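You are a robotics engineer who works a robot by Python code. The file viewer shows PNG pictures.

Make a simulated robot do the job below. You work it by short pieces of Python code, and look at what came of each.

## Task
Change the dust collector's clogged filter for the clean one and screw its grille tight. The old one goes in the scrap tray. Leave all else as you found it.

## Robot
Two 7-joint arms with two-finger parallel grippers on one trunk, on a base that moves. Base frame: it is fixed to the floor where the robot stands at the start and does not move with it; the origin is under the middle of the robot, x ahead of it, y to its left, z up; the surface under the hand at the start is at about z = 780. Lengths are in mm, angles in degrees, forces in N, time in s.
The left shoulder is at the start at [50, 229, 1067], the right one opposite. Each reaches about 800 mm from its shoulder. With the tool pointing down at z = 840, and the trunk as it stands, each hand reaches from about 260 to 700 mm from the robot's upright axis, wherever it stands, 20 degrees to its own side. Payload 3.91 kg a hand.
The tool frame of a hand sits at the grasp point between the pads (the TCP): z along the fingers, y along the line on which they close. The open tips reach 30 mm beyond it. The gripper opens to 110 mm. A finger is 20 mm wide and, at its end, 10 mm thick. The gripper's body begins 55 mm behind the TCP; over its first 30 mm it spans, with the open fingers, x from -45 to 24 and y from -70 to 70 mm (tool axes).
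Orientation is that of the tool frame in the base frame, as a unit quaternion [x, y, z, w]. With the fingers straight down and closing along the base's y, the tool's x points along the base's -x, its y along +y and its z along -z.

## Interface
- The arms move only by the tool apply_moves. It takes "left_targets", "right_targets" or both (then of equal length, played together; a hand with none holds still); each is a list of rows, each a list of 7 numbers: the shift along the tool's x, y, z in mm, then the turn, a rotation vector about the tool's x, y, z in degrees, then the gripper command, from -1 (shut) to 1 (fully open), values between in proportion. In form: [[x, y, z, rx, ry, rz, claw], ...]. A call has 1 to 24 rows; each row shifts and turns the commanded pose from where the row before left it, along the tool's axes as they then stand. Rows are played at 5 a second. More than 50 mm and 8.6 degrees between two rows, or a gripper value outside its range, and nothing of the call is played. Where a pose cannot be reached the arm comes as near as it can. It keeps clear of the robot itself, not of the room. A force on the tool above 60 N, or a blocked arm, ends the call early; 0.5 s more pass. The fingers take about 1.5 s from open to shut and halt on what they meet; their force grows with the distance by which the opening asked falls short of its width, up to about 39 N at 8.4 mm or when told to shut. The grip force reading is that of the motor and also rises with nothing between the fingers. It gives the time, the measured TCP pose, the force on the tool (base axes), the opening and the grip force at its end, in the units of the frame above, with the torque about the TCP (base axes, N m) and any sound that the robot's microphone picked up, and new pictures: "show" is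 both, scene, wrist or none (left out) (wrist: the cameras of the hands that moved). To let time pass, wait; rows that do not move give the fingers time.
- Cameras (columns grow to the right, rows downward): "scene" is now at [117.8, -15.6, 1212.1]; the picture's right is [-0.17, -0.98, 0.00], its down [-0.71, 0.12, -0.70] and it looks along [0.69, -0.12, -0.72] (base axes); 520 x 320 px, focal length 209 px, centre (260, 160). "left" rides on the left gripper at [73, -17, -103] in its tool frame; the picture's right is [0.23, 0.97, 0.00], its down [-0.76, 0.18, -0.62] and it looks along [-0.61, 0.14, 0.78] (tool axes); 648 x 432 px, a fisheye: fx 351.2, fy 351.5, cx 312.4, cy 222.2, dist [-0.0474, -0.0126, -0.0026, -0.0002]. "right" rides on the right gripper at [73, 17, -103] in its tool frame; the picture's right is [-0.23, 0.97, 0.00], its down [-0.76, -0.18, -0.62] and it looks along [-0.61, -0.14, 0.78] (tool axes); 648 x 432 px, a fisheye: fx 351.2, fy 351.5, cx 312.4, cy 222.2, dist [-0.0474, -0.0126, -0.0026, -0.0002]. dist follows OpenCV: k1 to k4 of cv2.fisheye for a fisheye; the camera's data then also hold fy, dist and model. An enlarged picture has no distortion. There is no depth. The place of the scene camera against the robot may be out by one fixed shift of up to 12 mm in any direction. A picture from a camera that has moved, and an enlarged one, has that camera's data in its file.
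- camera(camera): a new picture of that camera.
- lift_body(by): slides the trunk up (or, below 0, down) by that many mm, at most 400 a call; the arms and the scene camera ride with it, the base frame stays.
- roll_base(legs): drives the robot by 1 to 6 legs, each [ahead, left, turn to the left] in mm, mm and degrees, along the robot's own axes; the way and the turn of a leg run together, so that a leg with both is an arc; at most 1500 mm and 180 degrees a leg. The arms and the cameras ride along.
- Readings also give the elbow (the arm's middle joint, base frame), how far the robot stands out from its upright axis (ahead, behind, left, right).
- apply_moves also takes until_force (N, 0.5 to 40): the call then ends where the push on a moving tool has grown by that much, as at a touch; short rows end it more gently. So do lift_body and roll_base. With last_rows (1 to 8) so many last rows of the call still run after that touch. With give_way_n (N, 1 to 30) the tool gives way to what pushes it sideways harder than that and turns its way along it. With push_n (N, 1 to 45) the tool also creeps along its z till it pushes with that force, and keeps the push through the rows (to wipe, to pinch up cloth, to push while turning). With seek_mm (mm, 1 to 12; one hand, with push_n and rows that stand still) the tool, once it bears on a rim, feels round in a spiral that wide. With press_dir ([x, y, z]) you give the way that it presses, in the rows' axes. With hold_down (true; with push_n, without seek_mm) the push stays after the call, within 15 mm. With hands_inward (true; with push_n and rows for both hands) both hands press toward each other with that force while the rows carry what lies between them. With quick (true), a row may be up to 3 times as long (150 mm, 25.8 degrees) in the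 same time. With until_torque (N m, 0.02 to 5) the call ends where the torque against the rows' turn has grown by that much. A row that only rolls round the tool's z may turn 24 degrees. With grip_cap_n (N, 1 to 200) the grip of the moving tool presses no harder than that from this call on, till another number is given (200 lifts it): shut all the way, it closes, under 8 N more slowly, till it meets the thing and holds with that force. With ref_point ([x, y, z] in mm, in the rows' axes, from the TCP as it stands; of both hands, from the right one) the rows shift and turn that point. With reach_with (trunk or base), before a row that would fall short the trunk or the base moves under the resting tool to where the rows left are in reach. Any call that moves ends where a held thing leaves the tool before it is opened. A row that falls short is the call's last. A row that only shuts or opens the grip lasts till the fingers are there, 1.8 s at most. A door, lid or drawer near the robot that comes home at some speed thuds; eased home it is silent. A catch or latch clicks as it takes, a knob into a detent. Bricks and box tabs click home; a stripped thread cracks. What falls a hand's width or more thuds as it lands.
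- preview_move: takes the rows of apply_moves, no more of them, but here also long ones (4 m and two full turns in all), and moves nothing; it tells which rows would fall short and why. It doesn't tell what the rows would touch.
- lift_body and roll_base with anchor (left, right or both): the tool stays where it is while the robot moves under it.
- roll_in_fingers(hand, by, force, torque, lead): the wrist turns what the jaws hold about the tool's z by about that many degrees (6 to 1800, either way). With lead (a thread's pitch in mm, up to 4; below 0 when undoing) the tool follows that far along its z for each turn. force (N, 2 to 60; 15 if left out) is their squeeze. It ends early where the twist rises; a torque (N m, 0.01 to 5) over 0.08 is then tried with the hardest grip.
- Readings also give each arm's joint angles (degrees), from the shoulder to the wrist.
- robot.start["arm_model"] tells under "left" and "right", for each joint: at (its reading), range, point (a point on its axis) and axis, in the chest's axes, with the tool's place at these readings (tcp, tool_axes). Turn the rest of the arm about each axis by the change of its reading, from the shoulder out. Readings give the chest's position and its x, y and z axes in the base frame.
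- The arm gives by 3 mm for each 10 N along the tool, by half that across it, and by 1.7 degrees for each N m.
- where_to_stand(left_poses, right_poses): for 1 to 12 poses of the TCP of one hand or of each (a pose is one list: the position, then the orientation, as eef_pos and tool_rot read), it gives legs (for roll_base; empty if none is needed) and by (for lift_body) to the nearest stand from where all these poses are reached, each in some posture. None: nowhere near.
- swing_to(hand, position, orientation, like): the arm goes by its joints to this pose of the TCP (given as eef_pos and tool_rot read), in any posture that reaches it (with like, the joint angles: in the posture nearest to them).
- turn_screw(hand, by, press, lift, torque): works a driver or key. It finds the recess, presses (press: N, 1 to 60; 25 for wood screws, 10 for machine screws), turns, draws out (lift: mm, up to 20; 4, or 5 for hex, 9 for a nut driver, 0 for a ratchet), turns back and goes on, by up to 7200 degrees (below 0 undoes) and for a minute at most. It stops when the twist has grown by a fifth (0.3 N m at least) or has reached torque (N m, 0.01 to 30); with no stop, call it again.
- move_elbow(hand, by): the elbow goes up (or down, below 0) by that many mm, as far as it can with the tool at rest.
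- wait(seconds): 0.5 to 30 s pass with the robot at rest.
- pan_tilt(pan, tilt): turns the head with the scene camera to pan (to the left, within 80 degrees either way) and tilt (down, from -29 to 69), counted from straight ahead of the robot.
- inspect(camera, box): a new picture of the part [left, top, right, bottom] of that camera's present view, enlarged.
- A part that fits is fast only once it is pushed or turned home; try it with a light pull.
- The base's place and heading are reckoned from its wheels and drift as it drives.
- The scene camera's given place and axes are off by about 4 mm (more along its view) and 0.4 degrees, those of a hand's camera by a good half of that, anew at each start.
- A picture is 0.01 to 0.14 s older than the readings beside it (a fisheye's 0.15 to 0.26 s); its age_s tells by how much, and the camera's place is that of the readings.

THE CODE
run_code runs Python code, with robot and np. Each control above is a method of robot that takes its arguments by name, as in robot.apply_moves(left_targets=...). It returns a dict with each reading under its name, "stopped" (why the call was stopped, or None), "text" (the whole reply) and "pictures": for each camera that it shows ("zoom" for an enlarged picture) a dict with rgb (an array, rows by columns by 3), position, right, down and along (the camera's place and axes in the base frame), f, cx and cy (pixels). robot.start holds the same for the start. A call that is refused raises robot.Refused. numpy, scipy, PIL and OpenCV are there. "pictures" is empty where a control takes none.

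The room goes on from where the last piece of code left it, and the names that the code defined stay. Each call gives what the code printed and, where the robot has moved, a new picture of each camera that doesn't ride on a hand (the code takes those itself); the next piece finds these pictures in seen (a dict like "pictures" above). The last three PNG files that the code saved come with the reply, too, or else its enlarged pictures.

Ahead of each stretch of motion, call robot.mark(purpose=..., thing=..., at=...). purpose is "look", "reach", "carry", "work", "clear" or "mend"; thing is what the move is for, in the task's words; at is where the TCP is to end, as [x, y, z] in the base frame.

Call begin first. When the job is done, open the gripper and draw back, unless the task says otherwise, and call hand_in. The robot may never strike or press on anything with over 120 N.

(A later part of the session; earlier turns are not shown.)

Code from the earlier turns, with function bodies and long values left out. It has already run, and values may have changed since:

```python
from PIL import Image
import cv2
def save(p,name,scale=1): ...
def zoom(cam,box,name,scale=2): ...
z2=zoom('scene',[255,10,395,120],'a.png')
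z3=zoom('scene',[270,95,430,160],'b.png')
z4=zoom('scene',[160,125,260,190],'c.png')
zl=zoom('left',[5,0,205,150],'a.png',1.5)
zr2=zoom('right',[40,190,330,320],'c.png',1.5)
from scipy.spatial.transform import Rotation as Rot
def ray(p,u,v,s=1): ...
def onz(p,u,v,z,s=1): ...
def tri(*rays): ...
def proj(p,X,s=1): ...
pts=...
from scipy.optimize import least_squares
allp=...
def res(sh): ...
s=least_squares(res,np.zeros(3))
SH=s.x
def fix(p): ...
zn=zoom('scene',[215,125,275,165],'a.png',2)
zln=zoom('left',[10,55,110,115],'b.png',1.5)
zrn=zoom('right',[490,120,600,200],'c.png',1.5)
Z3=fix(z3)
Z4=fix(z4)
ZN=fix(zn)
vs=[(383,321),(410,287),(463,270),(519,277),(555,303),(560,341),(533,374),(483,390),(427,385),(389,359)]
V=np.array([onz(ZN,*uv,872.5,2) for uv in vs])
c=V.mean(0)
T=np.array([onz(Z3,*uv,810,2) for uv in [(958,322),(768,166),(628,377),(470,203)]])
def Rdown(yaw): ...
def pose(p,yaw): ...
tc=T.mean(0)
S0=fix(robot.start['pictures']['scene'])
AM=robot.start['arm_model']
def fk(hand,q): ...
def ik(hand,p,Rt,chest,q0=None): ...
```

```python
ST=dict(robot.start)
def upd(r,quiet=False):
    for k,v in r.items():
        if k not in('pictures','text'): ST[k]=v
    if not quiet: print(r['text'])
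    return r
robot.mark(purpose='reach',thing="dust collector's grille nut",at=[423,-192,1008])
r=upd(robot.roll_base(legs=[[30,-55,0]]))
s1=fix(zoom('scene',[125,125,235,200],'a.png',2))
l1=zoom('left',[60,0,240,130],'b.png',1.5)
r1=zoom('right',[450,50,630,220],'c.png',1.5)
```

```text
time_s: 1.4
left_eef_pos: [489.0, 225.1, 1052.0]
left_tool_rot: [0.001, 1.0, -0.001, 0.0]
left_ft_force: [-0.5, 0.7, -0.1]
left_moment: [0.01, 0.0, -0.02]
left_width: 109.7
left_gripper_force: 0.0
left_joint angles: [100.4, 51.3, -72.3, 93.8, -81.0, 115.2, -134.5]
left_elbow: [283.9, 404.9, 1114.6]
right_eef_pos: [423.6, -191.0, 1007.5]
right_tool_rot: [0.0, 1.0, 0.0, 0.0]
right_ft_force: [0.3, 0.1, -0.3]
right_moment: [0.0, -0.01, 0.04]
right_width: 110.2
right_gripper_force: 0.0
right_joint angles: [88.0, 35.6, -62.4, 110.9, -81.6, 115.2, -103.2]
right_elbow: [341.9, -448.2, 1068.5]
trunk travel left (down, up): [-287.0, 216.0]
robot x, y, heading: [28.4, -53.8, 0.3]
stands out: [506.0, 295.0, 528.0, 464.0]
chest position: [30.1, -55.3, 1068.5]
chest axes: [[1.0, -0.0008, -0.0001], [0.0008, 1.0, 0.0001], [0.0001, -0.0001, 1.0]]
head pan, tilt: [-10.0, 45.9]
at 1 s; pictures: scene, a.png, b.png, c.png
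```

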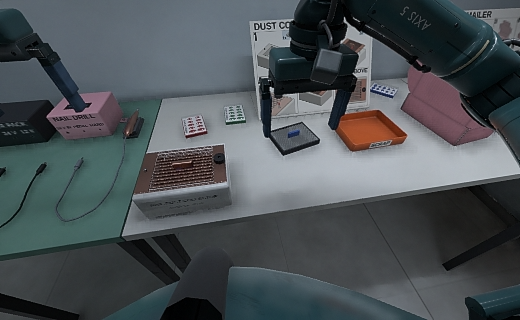

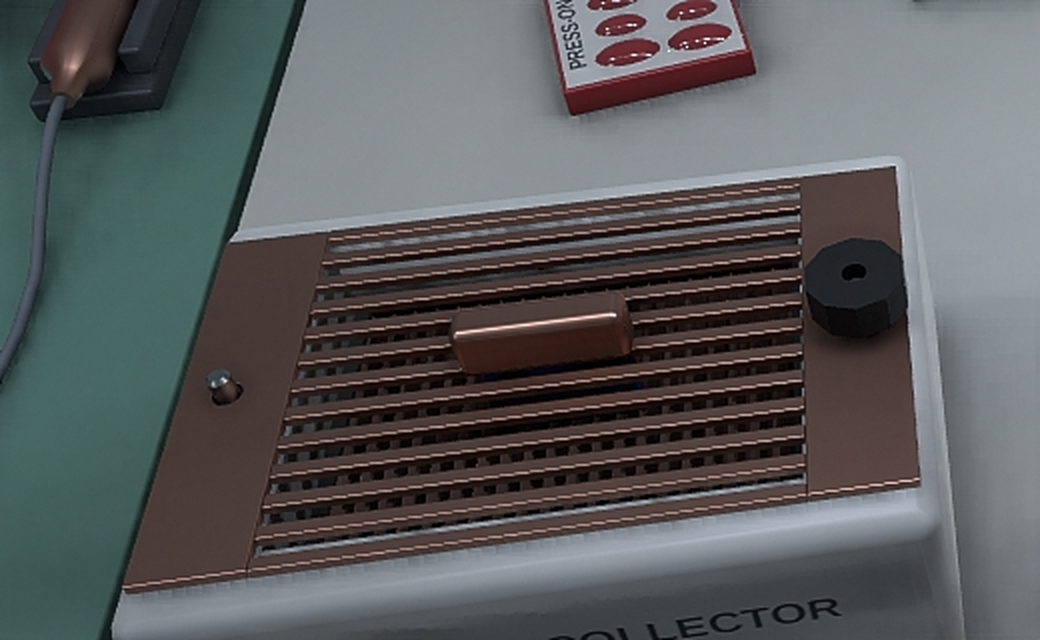

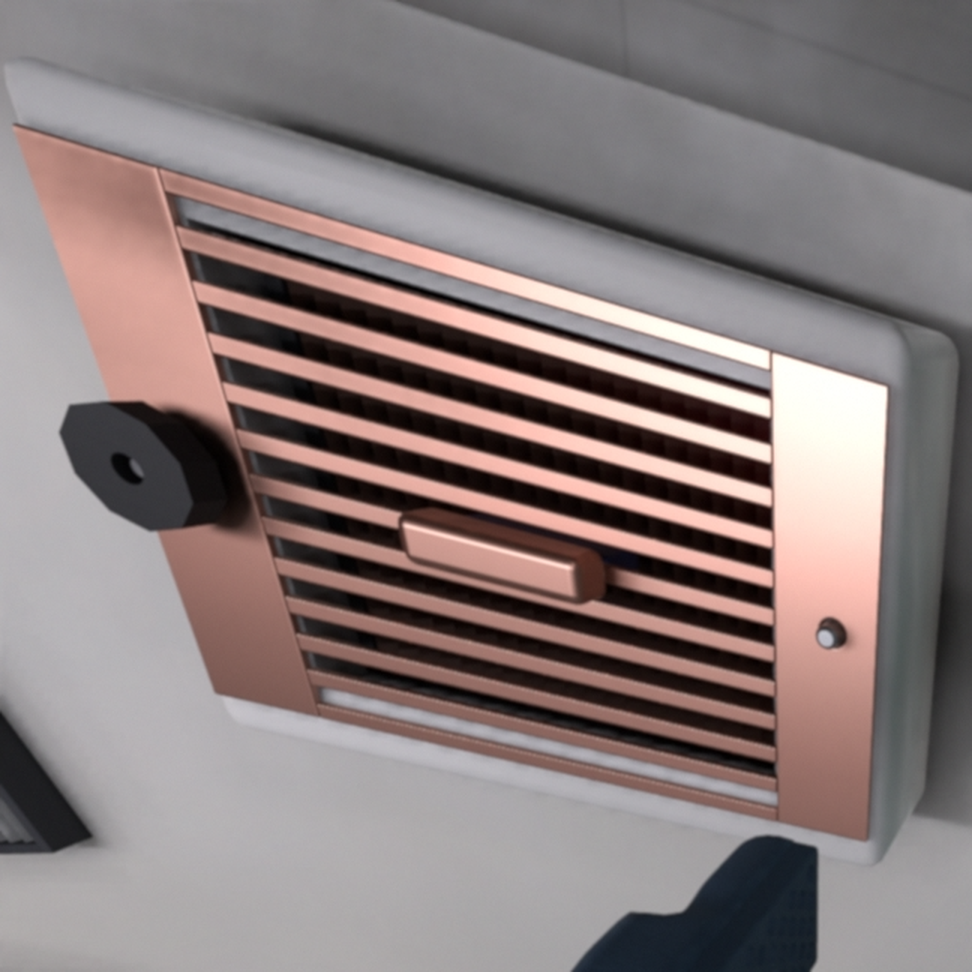

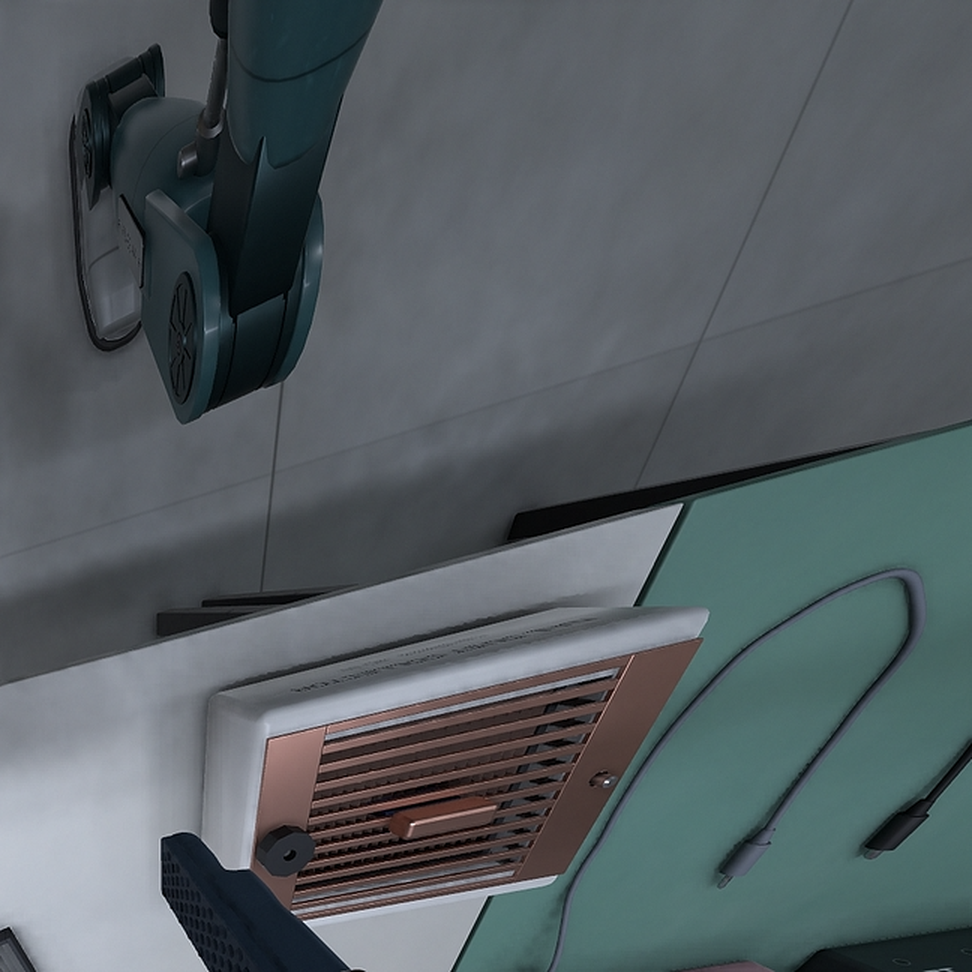

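```python
pts1={'near-left':[(s1,123,588,2),(l1,887,387,1.5),(r1,702,639,1.5)],
'near-right':[(s1,920,480,2),(l1,14,125,1.5),(r1,268,740,1.5)],
'far-left':[(s1,227,243,2),(l1,867,839,1.5),(r1,562,875,1.5)],
'far-right':[(s1,896,167,2),(l1,216,692,1.5)],
'pin':[(s1,218,377,2),(l1,826,638,1.5),(r1,608,782,1.5)],
'nut':[(s1,853,272,2),(l1,127,467,1.5),(r1,290,855,1.5)]}
for k,v in pts1.items():
    print(k,*tri(*[ray(*a) for a in v]))

def cur(h): return np.array(ST[h+'_eef_pos'],float),Rot.from_quat(ST[h+'_tool_rot'])
def claw(w): return float(np.clip(w/55-1,-1,1))
GR={'left':1.0,'right':1.0}
def curve(P,rad):
    P=[np.array(p,float) for p in P]; out=[P[0]]
    for i in range(1,len(P)-1):
        a,b,c=P[i-1],P[i],P[i+1]; la=np.linalg.norm(a-b); lc=np.linalg.norm(c-b)
        ra=min(rad,la*(0.5 if i>1 else 0.7)); rc=min(rad,lc*(0.5 if i<len(P)-2 else 0.7))
        A=b+(a-b)/la*ra; C=b+(c-b)/lc*rc
        for t in np.linspace(0,1,15): out.append((1-t)**2*A+2*t*(1-t)*b+t*t*C)
    out.append(P[-1]); out=np.array(out)
    s=np.r_[0,np.cumsum(np.linalg.norm(np.diff(out,axis=0),axis=1))]
    return out,s
def plan(h,way,R1=None,w=None,step=35,rad=40,n=None,rot=(0,1),grip=(0,1),start=None):
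    p0,R0=cur(h) if start is None else start
    if R1 is None: R1=R0
    C,s=curve([p0]+list(way),rad); L=s[-1]
    rv=(R0.inv()*R1).as_rotvec(); g0=GR[h]; g1=g0 if w is None else claw(w)
    for N in ([n] if n else range(2,49)):
        t=np.arange(1,N+1)/N; u=0.45*t+0.55*(3*t*t-2*t**3)
        P=np.array([np.interp(u*L,s,C[:,k]) for k in range(3)]).T
        ur=np.clip((t-rot[0])/(rot[1]-rot[0]),0,1); ug=np.clip((t-grip[0])/(grip[1]-grip[0]),0,1)
        rows=[];pp,Rp=p0,R0
        for i in range(N):
            Ri=R0*Rot.from_rotvec(rv*ur[i])
            rows.append(list(map(float,np.r_[Rp.inv().apply(P[i]-pp),np.degrees((Rp.inv()*Ri).as_rotvec()),g0+(g1-g0)*ug[i]])))
            pp,Rp=P[i],Ri
        A=np.array(rows)
        if np.linalg.norm(A[:,:3],axis=1).max()<=step and np.linalg.norm(A[:,3:6],axis=1).max()<=8.3: break
    plan.P=P; plan.ur=ur
    return rows
def brief(r,hs=('left','right')):
    print('t',r.get('time_s'),'stopped:',r['stopped'])
    for h in hs:
        if h+'_eef_pos' in r:
            R=Rot.from_quat(r[h+'_tool_rot'])*Rdown(0).inv()
            print(' ',h,np.array(r[h+'_eef_pos']),'yaw,tilt',R.as_euler('zyx',degrees=True),'F',r[h+'_ft_force'],'M',r[h+'_moment'],'w',r[h+'_width'],'gf',r[h+'_gripper_force'])
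    known=('time_s','left_','right_','trunk','robot x','stands','chest','head')
    for l in r['text'].split('\n'):
        if not l.startswith(known) or 'mean' in l: print('  >',l)
def play(h,rows,**kw):
    r=robot.apply_moves(**{h+'_targets':rows},**kw); upd(r,True); GR[h]=rows[-1][6]; brief(r,(h,)); return r
rows=plan('right',[[489,-38,950],[489,-38,918]],Rdown(0),w=46,rad=30)
print(len(rows),plan.P); print(robot.preview_move(right_targets=rows)['text'])
```

```text
near-left [432.8  138.68 852.66] [0.4  0.65 0.27]
near-right [430.76 -49.63 854.47] [0.49 1.18 0.72]
far-left [552.32 137.6  852.96] [0.24 0.51 0.67]
far-right [549.21 -50.41 854.85] [0.13 0.13]
pin [492.45 126.05 859.24] [0.4  0.18 0.3 ]
nut [489.86 -38.   871.31] [0.5  0.76 0.4 ]
8 [[ 429.59 -176.99 1002.23]
 [ 438.48 -156.2   994.42]
 [ 449.3  -130.89  984.91]
 [ 461.08 -103.31  974.55]
 [ 472.87  -75.74  964.18]
 [ 483.4   -51.09  953.01]
 [ 488.74  -38.61  934.08]
 [ 489.    -38.    918.  ]]
every row is in reach
at 1 s; pictures: scene
```

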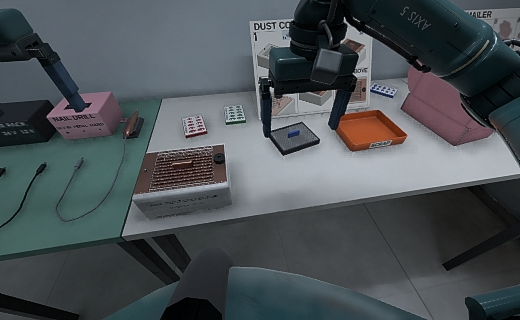

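```python
robot.mark(purpose='reach',thing="grille's thumb nut",at=[489.7,-38,888])
r=play('right',plan('right',[[489.7,-38,950],[489.7,-38,916]],Rdown(0),w=46,rad=30),show='wrist')
pr=r['pictures']['right']; save(pr,'a.png',1.5)
u,v=proj(pr,[489.7,-38,868])
r2=zoom('right',[int(u-75),int(v-75),int(u+75),int(v+75)],'b.png',1.5)
zc=zoom('scene',[240,10,385,125],'c.png',2)
```

```text
t 3.4 stopped: None
  right [489.6 -38.4 916.5] yaw,tilt [-0.11  0.23 -0.23] F [-0.5, -0.1, -0.1] M [-0.02, -0.04, -0.02] w 45.7 gf 0.1
  > right joints allow a turn about the tool's z of: [280.0, -60.0]
at 3 s; pictures: scene, a.png, b.png, c.png
```

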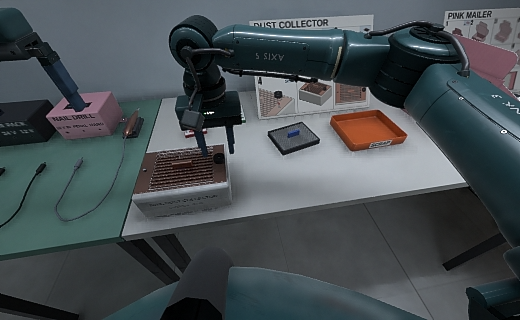

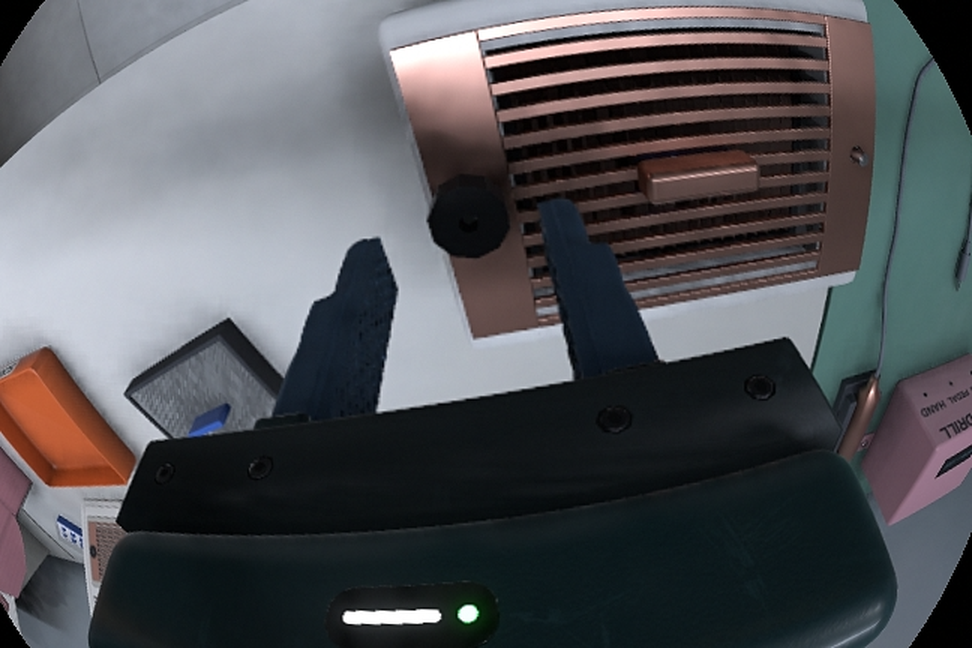

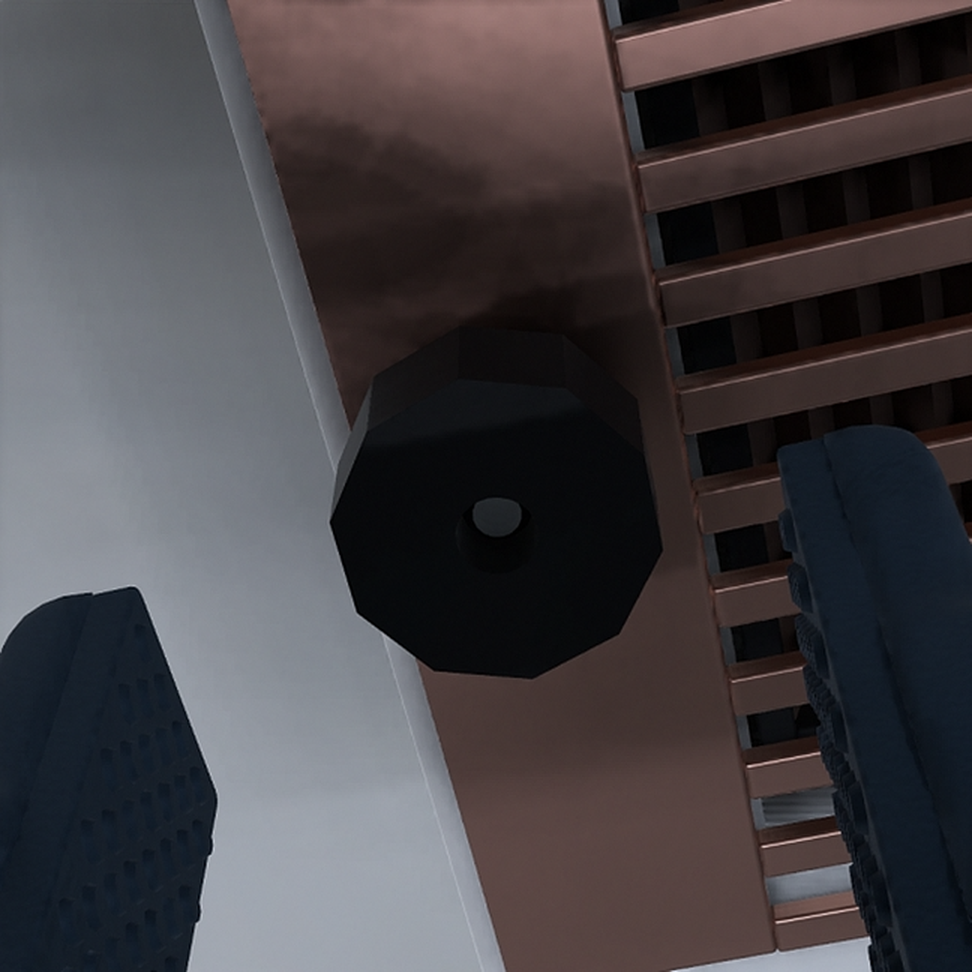

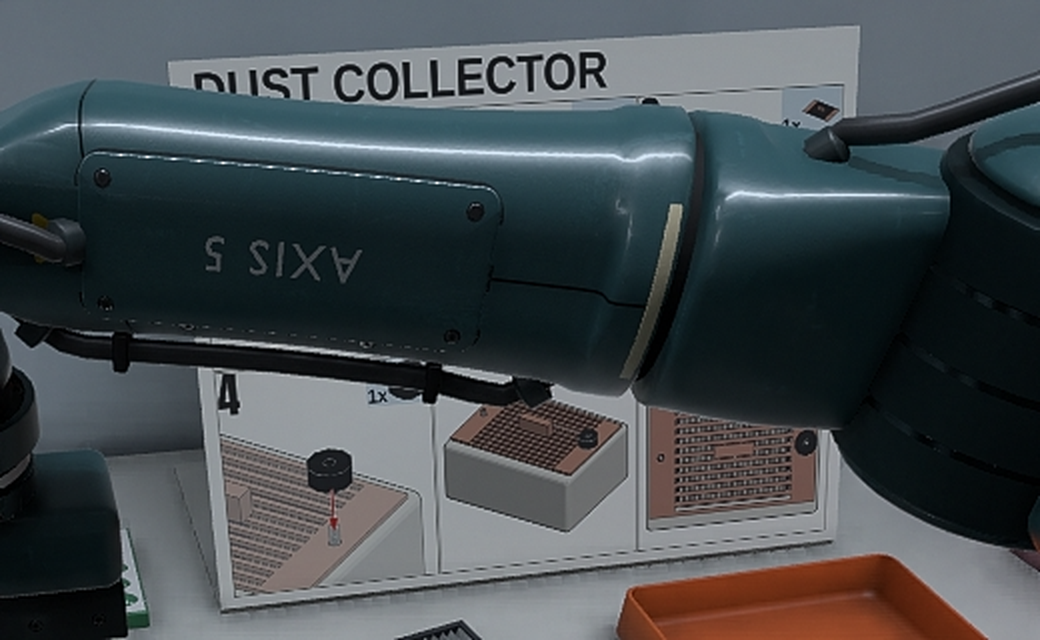

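```python
vs=[(330,521),(356,612),(433,671),(531,679),(619,635),(663,549),(641,451),(563,386),(457,379),(368,431)]
for z in (871,872,873):
    V=np.array([onz(r2,*uv,z,1.5) for uv in vs]); c=V.mean(0); print(c, np.linalg.norm(V-c,axis=1).mean(), np.degrees(np.arctan2(*(V-c)[:,[1,0]].T)))
uv=proj(r2,c,1.5)
print(tri(ray(r2,*uv,1.5),*[ray(*a) for a in pts1['nut']]))
print(tri(ray(r2,*uv,1.5),ray(*pts1['nut'][2])))
# finger tips in the tool frame, to check the camera
p0,R0=cur('right')
def intool(p,u,v,zt,s,h='right'):
    p0,R0=cur(h); o,d=ray(p,u,v,s); o=R0.inv().apply(o-p0); d=R0.inv().apply(d); return o+d*(zt-o[2])/d[2]
for uv in [(135,588),(217,797),(779,449)]: print(intool(r2,*uv,30,1.5))
s2=fix(zoom('scene',[180,120,260,175],'a.png',2))
u,v=proj(robot.camera(camera='left')['pictures']['left'],[490,-38,885])
l2=zoom('left',[int(u-40),int(v-40),int(u+40),int(v+40)],'b.png',1.5)
def overlay(p,name,s,pts,gain=1.0):
    im=np.asarray(p['rgb']).astype(np.float32)/255
    im=(255*im**(1/gain)).astype(np.uint8)
    im=cv2.resize(im,None,fx=s,fy=s,interpolation=cv2.INTER_CUBIC)
    for X in pts:
        u,v=proj(p,X,s); cv2.circle(im,(int(round(u)),int(round(v))),3,(255,255,0),1)
    Image.fromarray(im).save(name)
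def tips(h):
    p0,R0=cur(h); w=ST[h+'_width']/2
    return [p0+R0.apply([x,y,30]) for x in(-10,0,10) for y in(-w,w)]
overlay(s2,'a.png',2,tips('right')+[c],1.5); overlay(l2,'b.png',1.5,tips('right')+[c],1.5); overlay(r2,'c.png',1.5,tips('right')+[c],1.8)
```

```text
[489.43 -37.51 871.  ] 13.07482459174237 [-108.51  -72.27  -36.26   -0.68   35.28   71.75  109.29  144.48  179.66 -144.85]
[488.94 -37.39 872.  ] 12.9863017441341 [-108.51  -72.27  -36.26   -0.68   35.28   71.75  109.29  144.48  179.66 -144.85]
[488.46 -37.28 873.  ] 12.897778896525816 [-108.51  -72.27  -36.26   -0.68   35.28   71.75  109.29  144.48  179.66 -144.85]
(array([489.74, -37.86, 871.26]), array([0.54, 0.63, 0.6 , 0.59]))
(array([490.32, -37.68, 870.17]), array([0.44, 0.44]))
[  9.41 -23.08  30.  ]
[ -8.88 -22.9   30.  ]
[ 9.44 22.96 30.  ]
at 3 s; pictures: a.png, b.png, c.png
```

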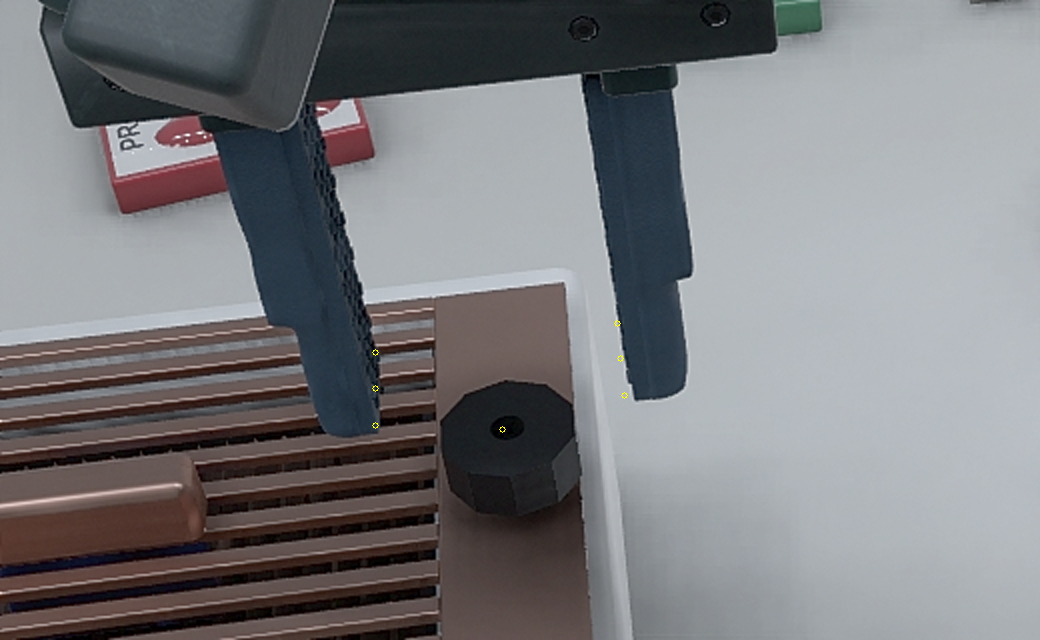

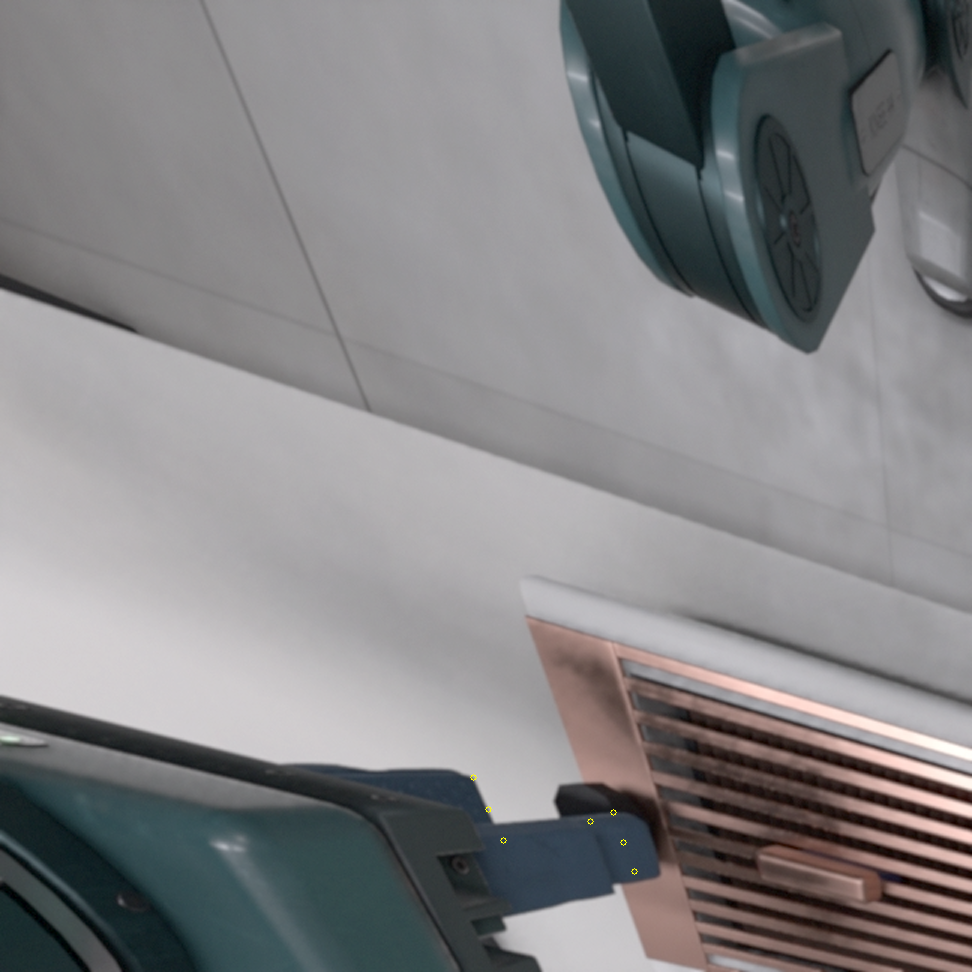

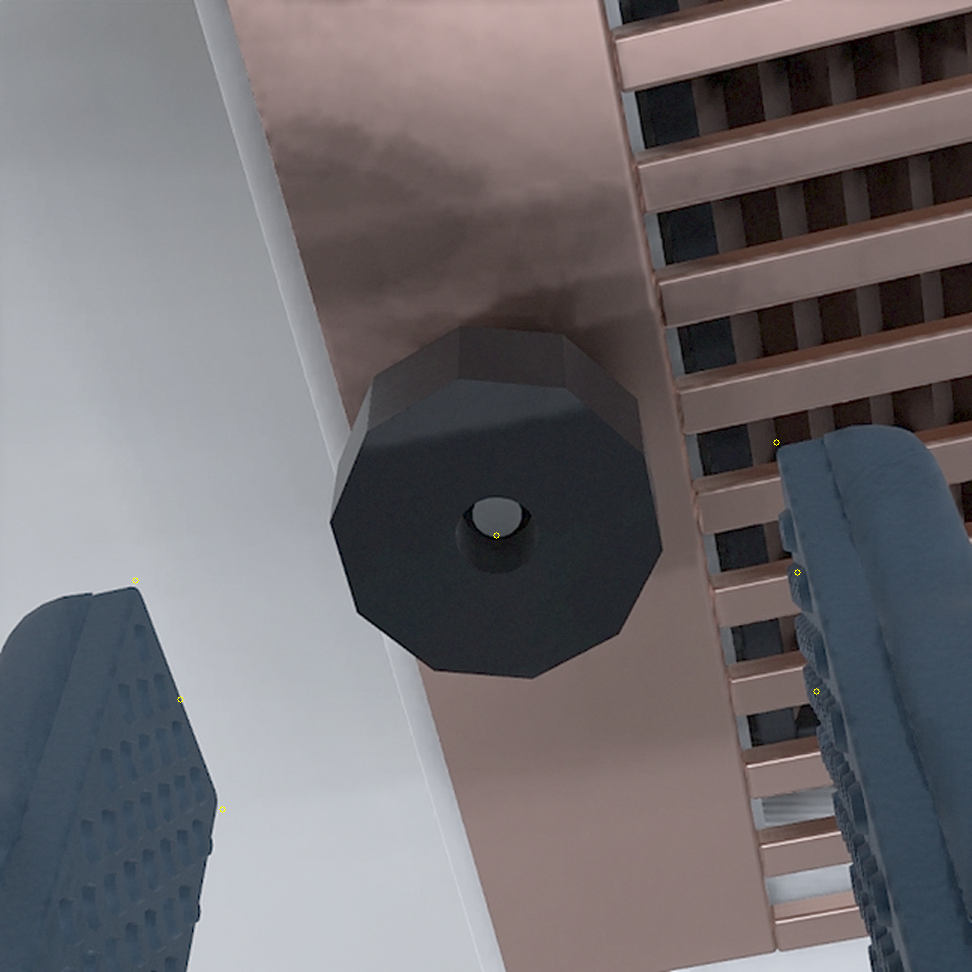

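```python
NUT=np.array([489.5,-37.6])
r=play('right',plan('right',[[*NUT,888]],Rdown(0),w=35,step=10))
def wz(h,X,half,name,s=1.5,gain=1.6,pts=()):
    p=robot.camera(camera=h)['pictures'][h]
    if h=='scene': p=fix(p)
    u,v=proj(p,X); H,W=p['rgb'].shape[:2]; hv=half*(0.615 if h=='scene' else 1)
    z=robot.inspect(camera=h,box=[int(max(0,u-half)),int(max(0,v-hv)),int(min(W,u+half)),int(min(H,v+hv))])['pictures']['zoom']
    if h=='scene': z=fix(z)
    overlay(z,name,s,pts,gain); return z
r3=wz('right',[*NUT,868],75,'a.png')
robot.mark(purpose='work',thing="grille's thumb nut",at=[*NUT,889])
r=robot.roll_in_fingers(hand='right',by=-360,force=20,torque=0.6,lead=-1.0); upd(r,True); brief(r,('right',))
r4=wz('right',[*NUT,868],75,'b.png')
s3=wz('scene',[490,30,860],60,'c.png',2,1.3)
```

```text
t 4.5 stopped: None
  right [489.5 -38.3 887.6] yaw,tilt [ 0.11 -0.11  0.23] F [0.6, -0.9, 2.3] M [0.04, -0.01, 0.04] w 34.9 gf 0.0
  > right joints allow a turn about the tool's z of: [280.0, -60.0]
t 20.9 stopped: None
  right [489.5 -37.  892.6] yaw,tilt [0.23 0.34 0.57] F [0.5, -0.3, -0.7] M [-0.01, -0.02, -0.02] w 41.1 gf 0.0
  > left_mean force: [-0.56, 0.15, -0.02]
  > right_mean force: [0.05, -0.04, -2.41]
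  > fingers rolled: -360.0
  > strokes: 3
at 21 s; pictures: scene, a.png, b.png, c.png
```

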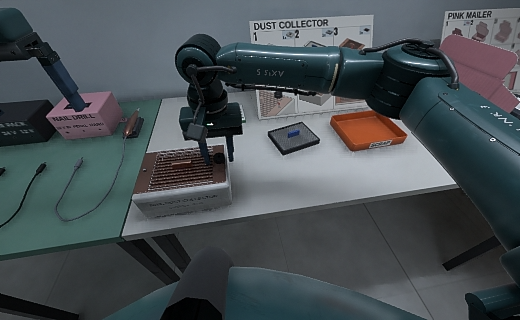

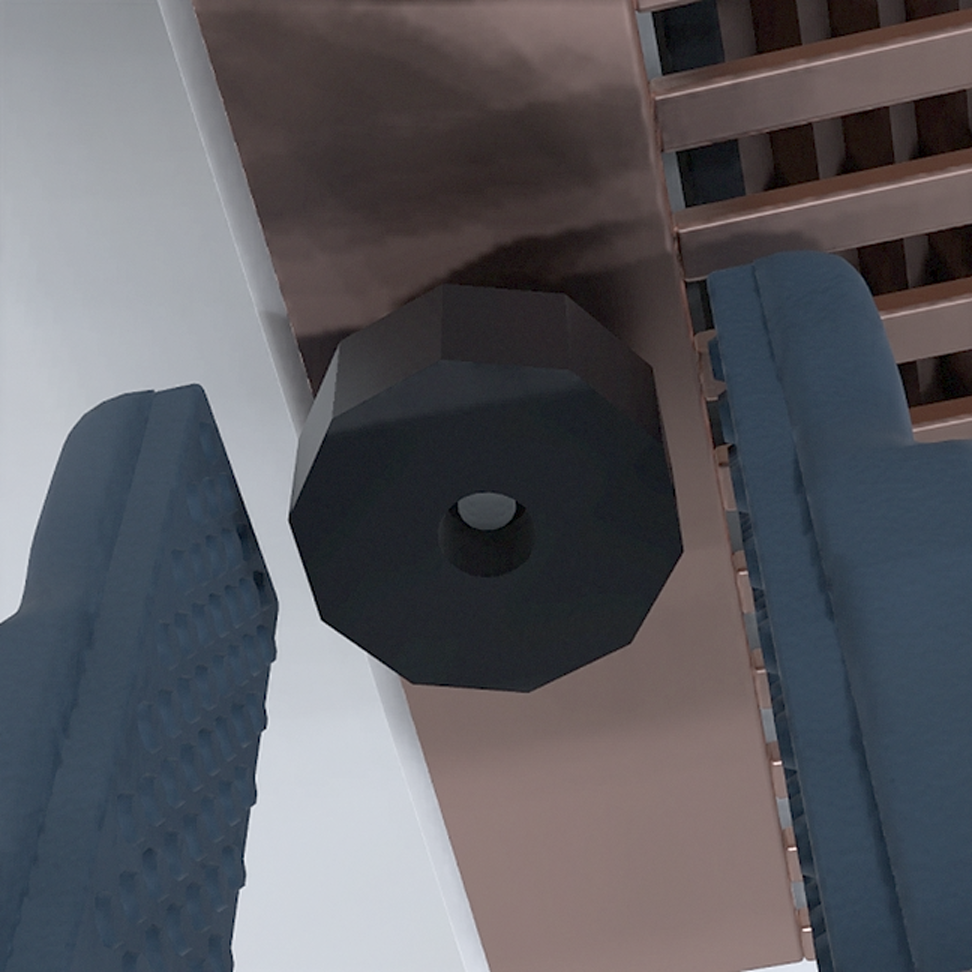

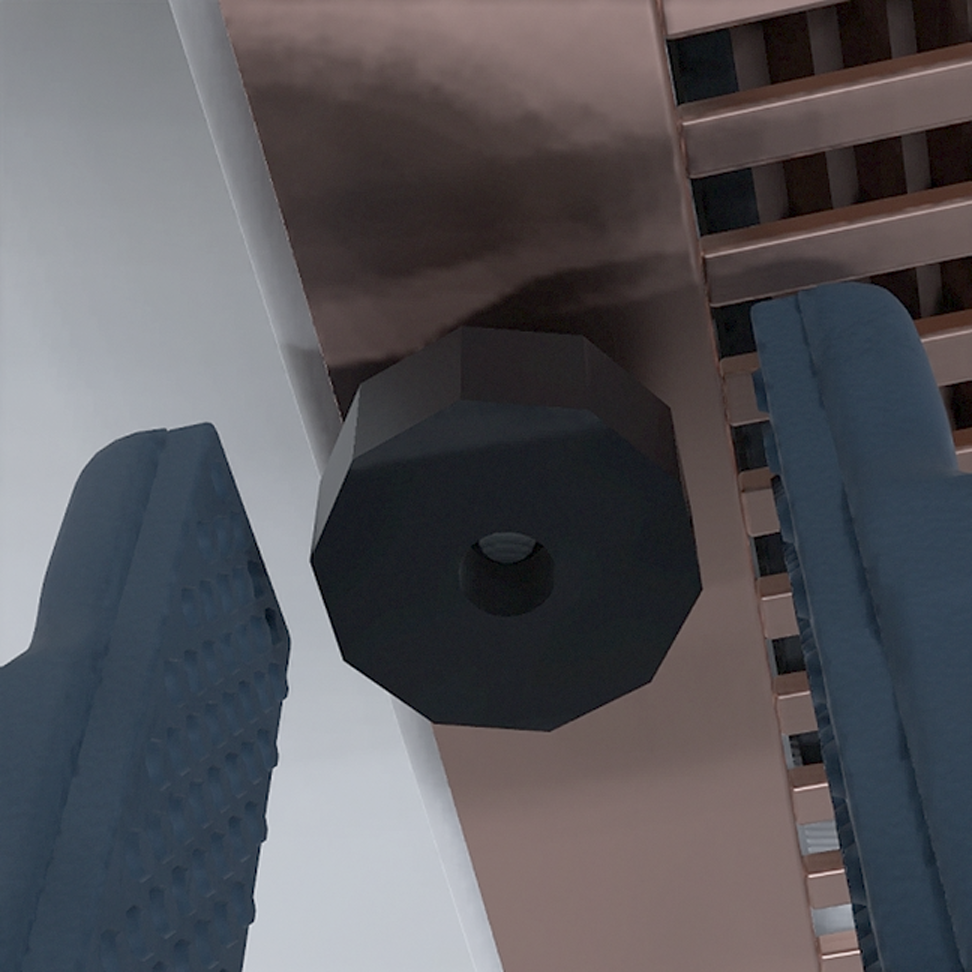

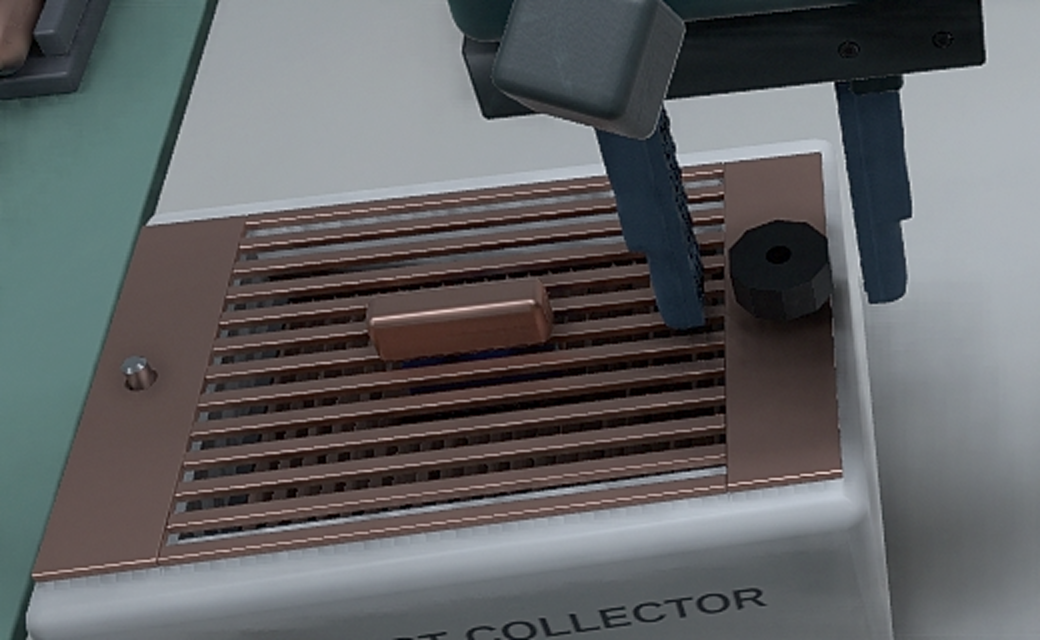

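```python
def fitnut(p,vs,s=1.5,R=13.0):
    def f(z):
        V=np.array([onz(p,*uv,z[0],s) for uv in vs]); return np.linalg.norm(V-V.mean(0),axis=1)-R
    z=least_squares(f,[870.]).x[0]; V=np.array([onz(p,*uv,z,s) for uv in vs]); c=V.mean(0)
    a=np.degrees(np.angle(np.exp(10j*np.arctan2(*(V-c)[:,[1,0]].T)).mean()))/10
    return c,a
print(fitnut(r2,vs))
print(fitnut(r3,[(289,517),(321,619),(413,683),(527,692),(631,643),(683,548),(661,440),(569,369),(443,361),(335,416)]))
print(fitnut(r4,[(311,558),(343,659),(435,722),(549,731),(651,681),(702,587),(680,480),(589,409),(463,401),(355,456)]))
zc2=zoom('scene',[245,10,380,60],'a.png',2)
print(r['text'])
```

```text
(array([489.01, -37.41, 871.85]), np.float64(-0.21187490928350647))
(array([488.21, -37.32, 872.81]), np.float64(-0.4887545200470943))
(array([488.97, -36.57, 877.28]), np.float64(-0.03143026029157801))
time_s: 20.9
left_eef_pos: [489.1, 224.8, 1052.0]
left_tool_rot: [0.001, 1.0, -0.001, 0.0]
left_ft_force: [0.3, -0.5, -0.5]
left_mean force: [-0.56, 0.15, -0.02]
left_moment: [0.0, 0.01, -0.01]
left_width: 109.7
left_gripper_force: 0.1
left_joint angles: [100.5, 51.3, -72.3, 93.7, -81.0, 115.2, -134.5]
left_elbow: [285.7, 403.3, 1110.9]
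right_eef_pos: [489.5, -37.0, 892.6]
right_tool_rot: [-0.002, 1.0, 0.005, -0.003]
right_ft_force: [0.5, -0.3, -0.7]
right_mean force: [0.05, -0.04, -2.41]
right_moment: [-0.01, -0.02, -0.02]
right_width: 41.1
right_gripper_force: 0.0
right_joint angles: [90.5, 10.5, -87.7, 84.5, -89.3, 92.0, -106.3]
right_elbow: [388.1, -321.1, 1071.2]
trunk travel left (down, up): [-287.0, 216.0]
robot x, y, heading: [28.6, -54.1, 0.3]
stands out: [506.0, 295.0, 528.0, 322.0]
chest position: [28.9, -54.8, 1067.5]
chest axes: [[1.0, -0.0008, -0.0001], [0.0008, 1.0, 0.0], [0.0001, 0.0, 1.0]]
head pan, tilt: [-10.0, 45.9]
fingers rolled: -360.0
strokes: 3
at 21 s; pictures: a.png
```

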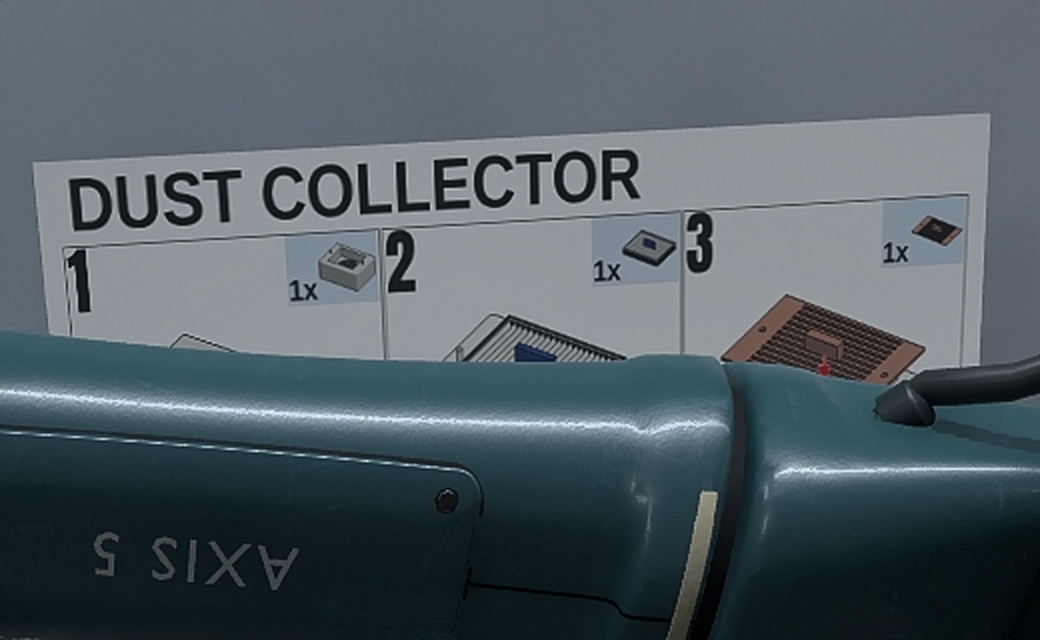

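```python
print(s3['position'],s1['position'])
for nm,p,uvs in (('before',s1,[(123,588),(920,480),(896,167),(227,243)]),('after',s3,[(32,575),(842,469),(821,153),(145,226)])):
    print(nm,[onz(p,*uv,854,2) for uv in uvs])
def atx(p,u,v,x,s):
    o,d=ray(p,u,v,s); return o+d*(x-o[0])/d[0]
print(atx(s1,853,272,489.5,2),atx(s3,778,254,489.5,2))
s4=wz('scene',[490,-38,865],40,'a.png',2,1.8)
r5=wz('right',[*NUT,872],50,'b.png',1.5,2.2)
pr5=robot.camera(camera='right')['pictures']['right']; save(pr5,'c.png',1.5)
for p,uvs in((r2,[(657,284),(667,327),(678,391)]),(r3,[(652,96),(662,151),(675,231),(685,283)]),(r4,[(680,122),(688,178),(700,254),(710,306)])):
    print([onz(p,*uv,854,1.5) for uv in uvs])
```

```text
[ 147.74  -71.15 1202.42] [ 147.64  -70.95 1203.22]
before [array([432.14, 137.75, 854.  ]), array([431.75, -49.71, 854.  ]), array([550.36, -50.41, 854.  ]), array([550.95, 137.15, 854.  ])]
after [array([433.06, 139.07, 854.  ]), array([431.59, -48.67, 854.  ]), array([549.32, -50.03, 854.  ]), array([551.49, 136.75, 854.  ])]
[489.5  -38.03 872.36] [489.5  -38.09 873.39]
[array([479.11, -21.87, 854.  ]), array([482.77, -21.72, 854.  ]), array([488.33, -21.8 , 854.  ])]
[array([469.16, -21.64, 854.  ]), array([473.  , -21.67, 854.  ]), array([478.79, -21.81, 854.  ]), array([482.74, -21.8 , 854.  ])]
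[array([470.48, -20.16, 854.  ]), array([474.47, -20.3 , 854.  ]), array([480.13, -20.44, 854.  ]), array([484.18, -20.4 , 854.  ])]
at 21 s; pictures: a.png, b.png, c.png
```

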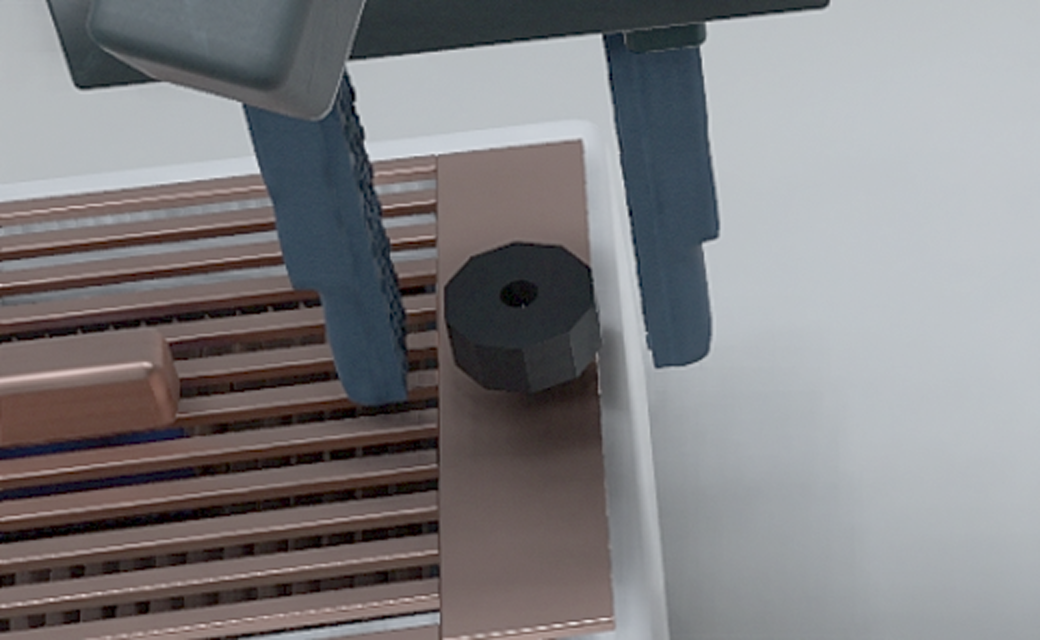

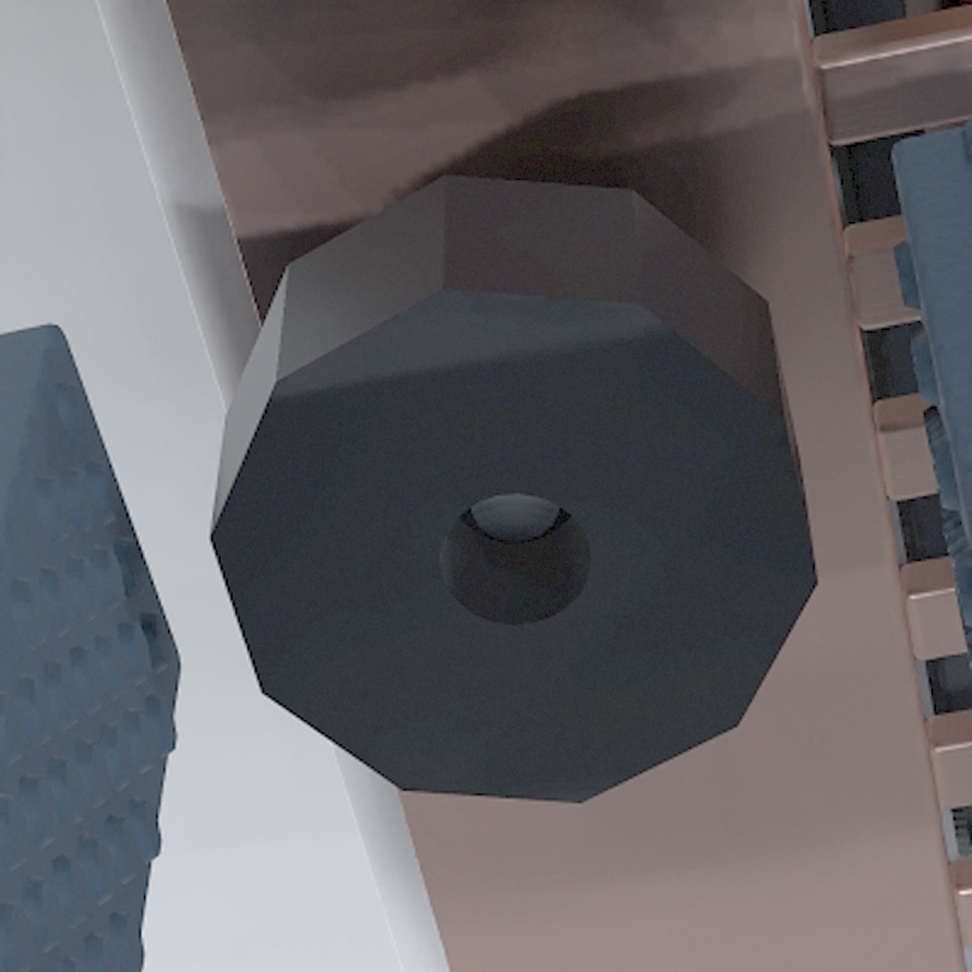

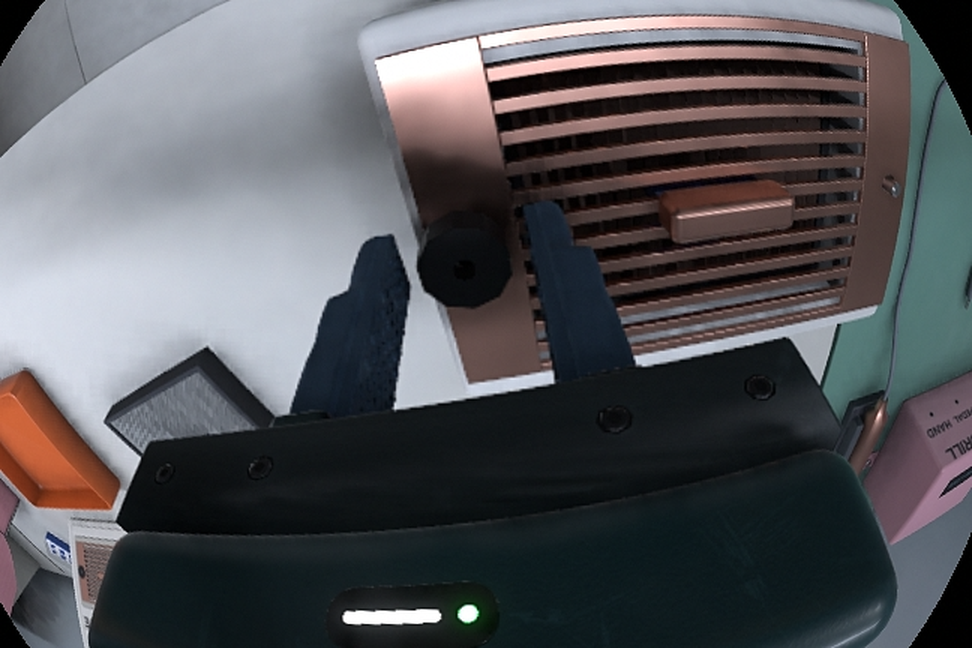

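```python
overlay(s4,'a.png',2,tips('right')+[[*NUT,873]],1.5)
for p,uvs in((s2,[(378,433),(634,400)]),(s4,[(406,401),(654,366)])):
    print([atx(p,*uv,480.4,2) for uv in uvs])
for p in (r3,r4,r5,pr5): print(p['position'],p['along'],p['f'],p['cx'],p['cy'])
print(fitnut(r5,[(211,537),(262,692),(403,789),(582,802),(739,725),(818,580),(783,413),(642,305),(446,291),(276,380)]))
print(robot.camera(camera='right')['text'])
```

```text
[array([480.4 , -15.59, 883.49]), array([480.4 , -63.01, 883.96])]
[array([480.4 , -16.71, 859.55]), array([480.4 , -59.46, 860.46])]
[416.4 -20.6 992.7] [ 0.61 -0.14 -0.78] 1419.2 330.2 530.5
[417.6 -20.3 997.7] [ 0.6  -0.13 -0.79] 1412.3 348.1 552.6
[417.6 -20.3 997.7] [ 0.6  -0.13 -0.79] 2187.6 359.5 636.1
[417.6 -20.3 997.7] [ 0.6  -0.13 -0.79] 351.2 312.4 222.2
(array([488.95, -36.59, 877.38]), np.float64(0.19901585157864715))
taken
at 21 s; pictures: a.png
```

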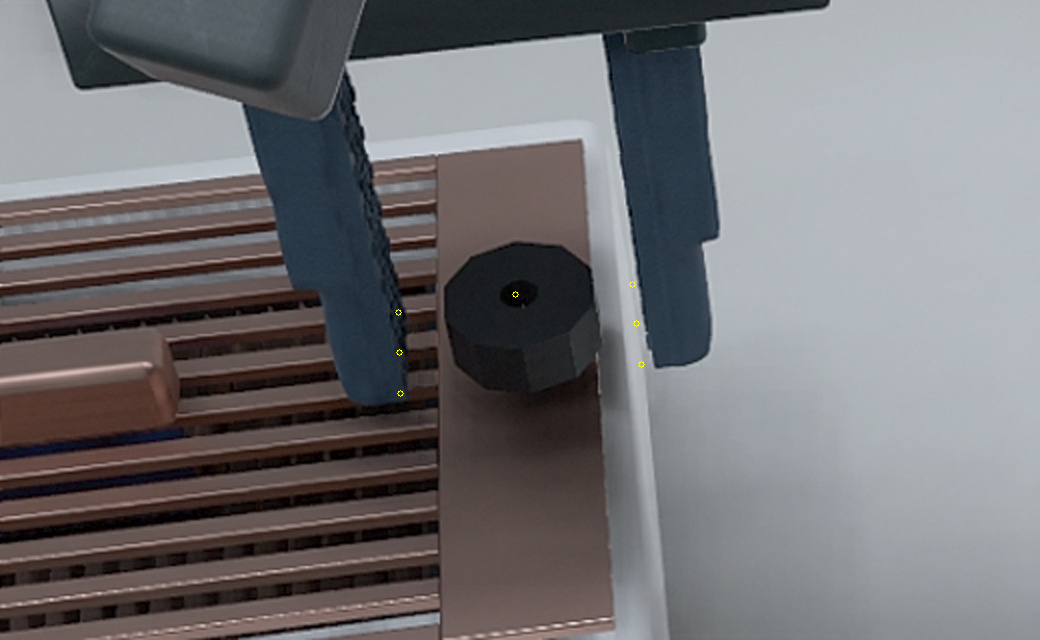

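```python
print(intool(r4,211,424,30,1.5),intool(r4,752,306,30,1.5))
r=robot.wait(seconds=0.5); upd(r,True); brief(r,('right',))
r6=wz('right',[*NUT,868],75,'a.png',pts=tips('right'))
print(r6['position'],r6['age_s'])
```

```text
[  8.28 -19.47  30.  ] [ 8.52 19.12 30.  ]
t 21.4 stopped: None
  right [489.3 -37.  892.1] yaw,tilt [0.23 0.34 0.57] F [-0.8, -0.6, 0.4] M [-0.02, 0.02, -0.01] w 41.1 gf 0.0
  > left_mean force: [0.38, 0.08, -0.1]
  > right_mean force: [0.16, 0.07, -0.1]
[417.5 -20.2 997.3] 0.221
at 21 s; pictures: scene, a.png
```

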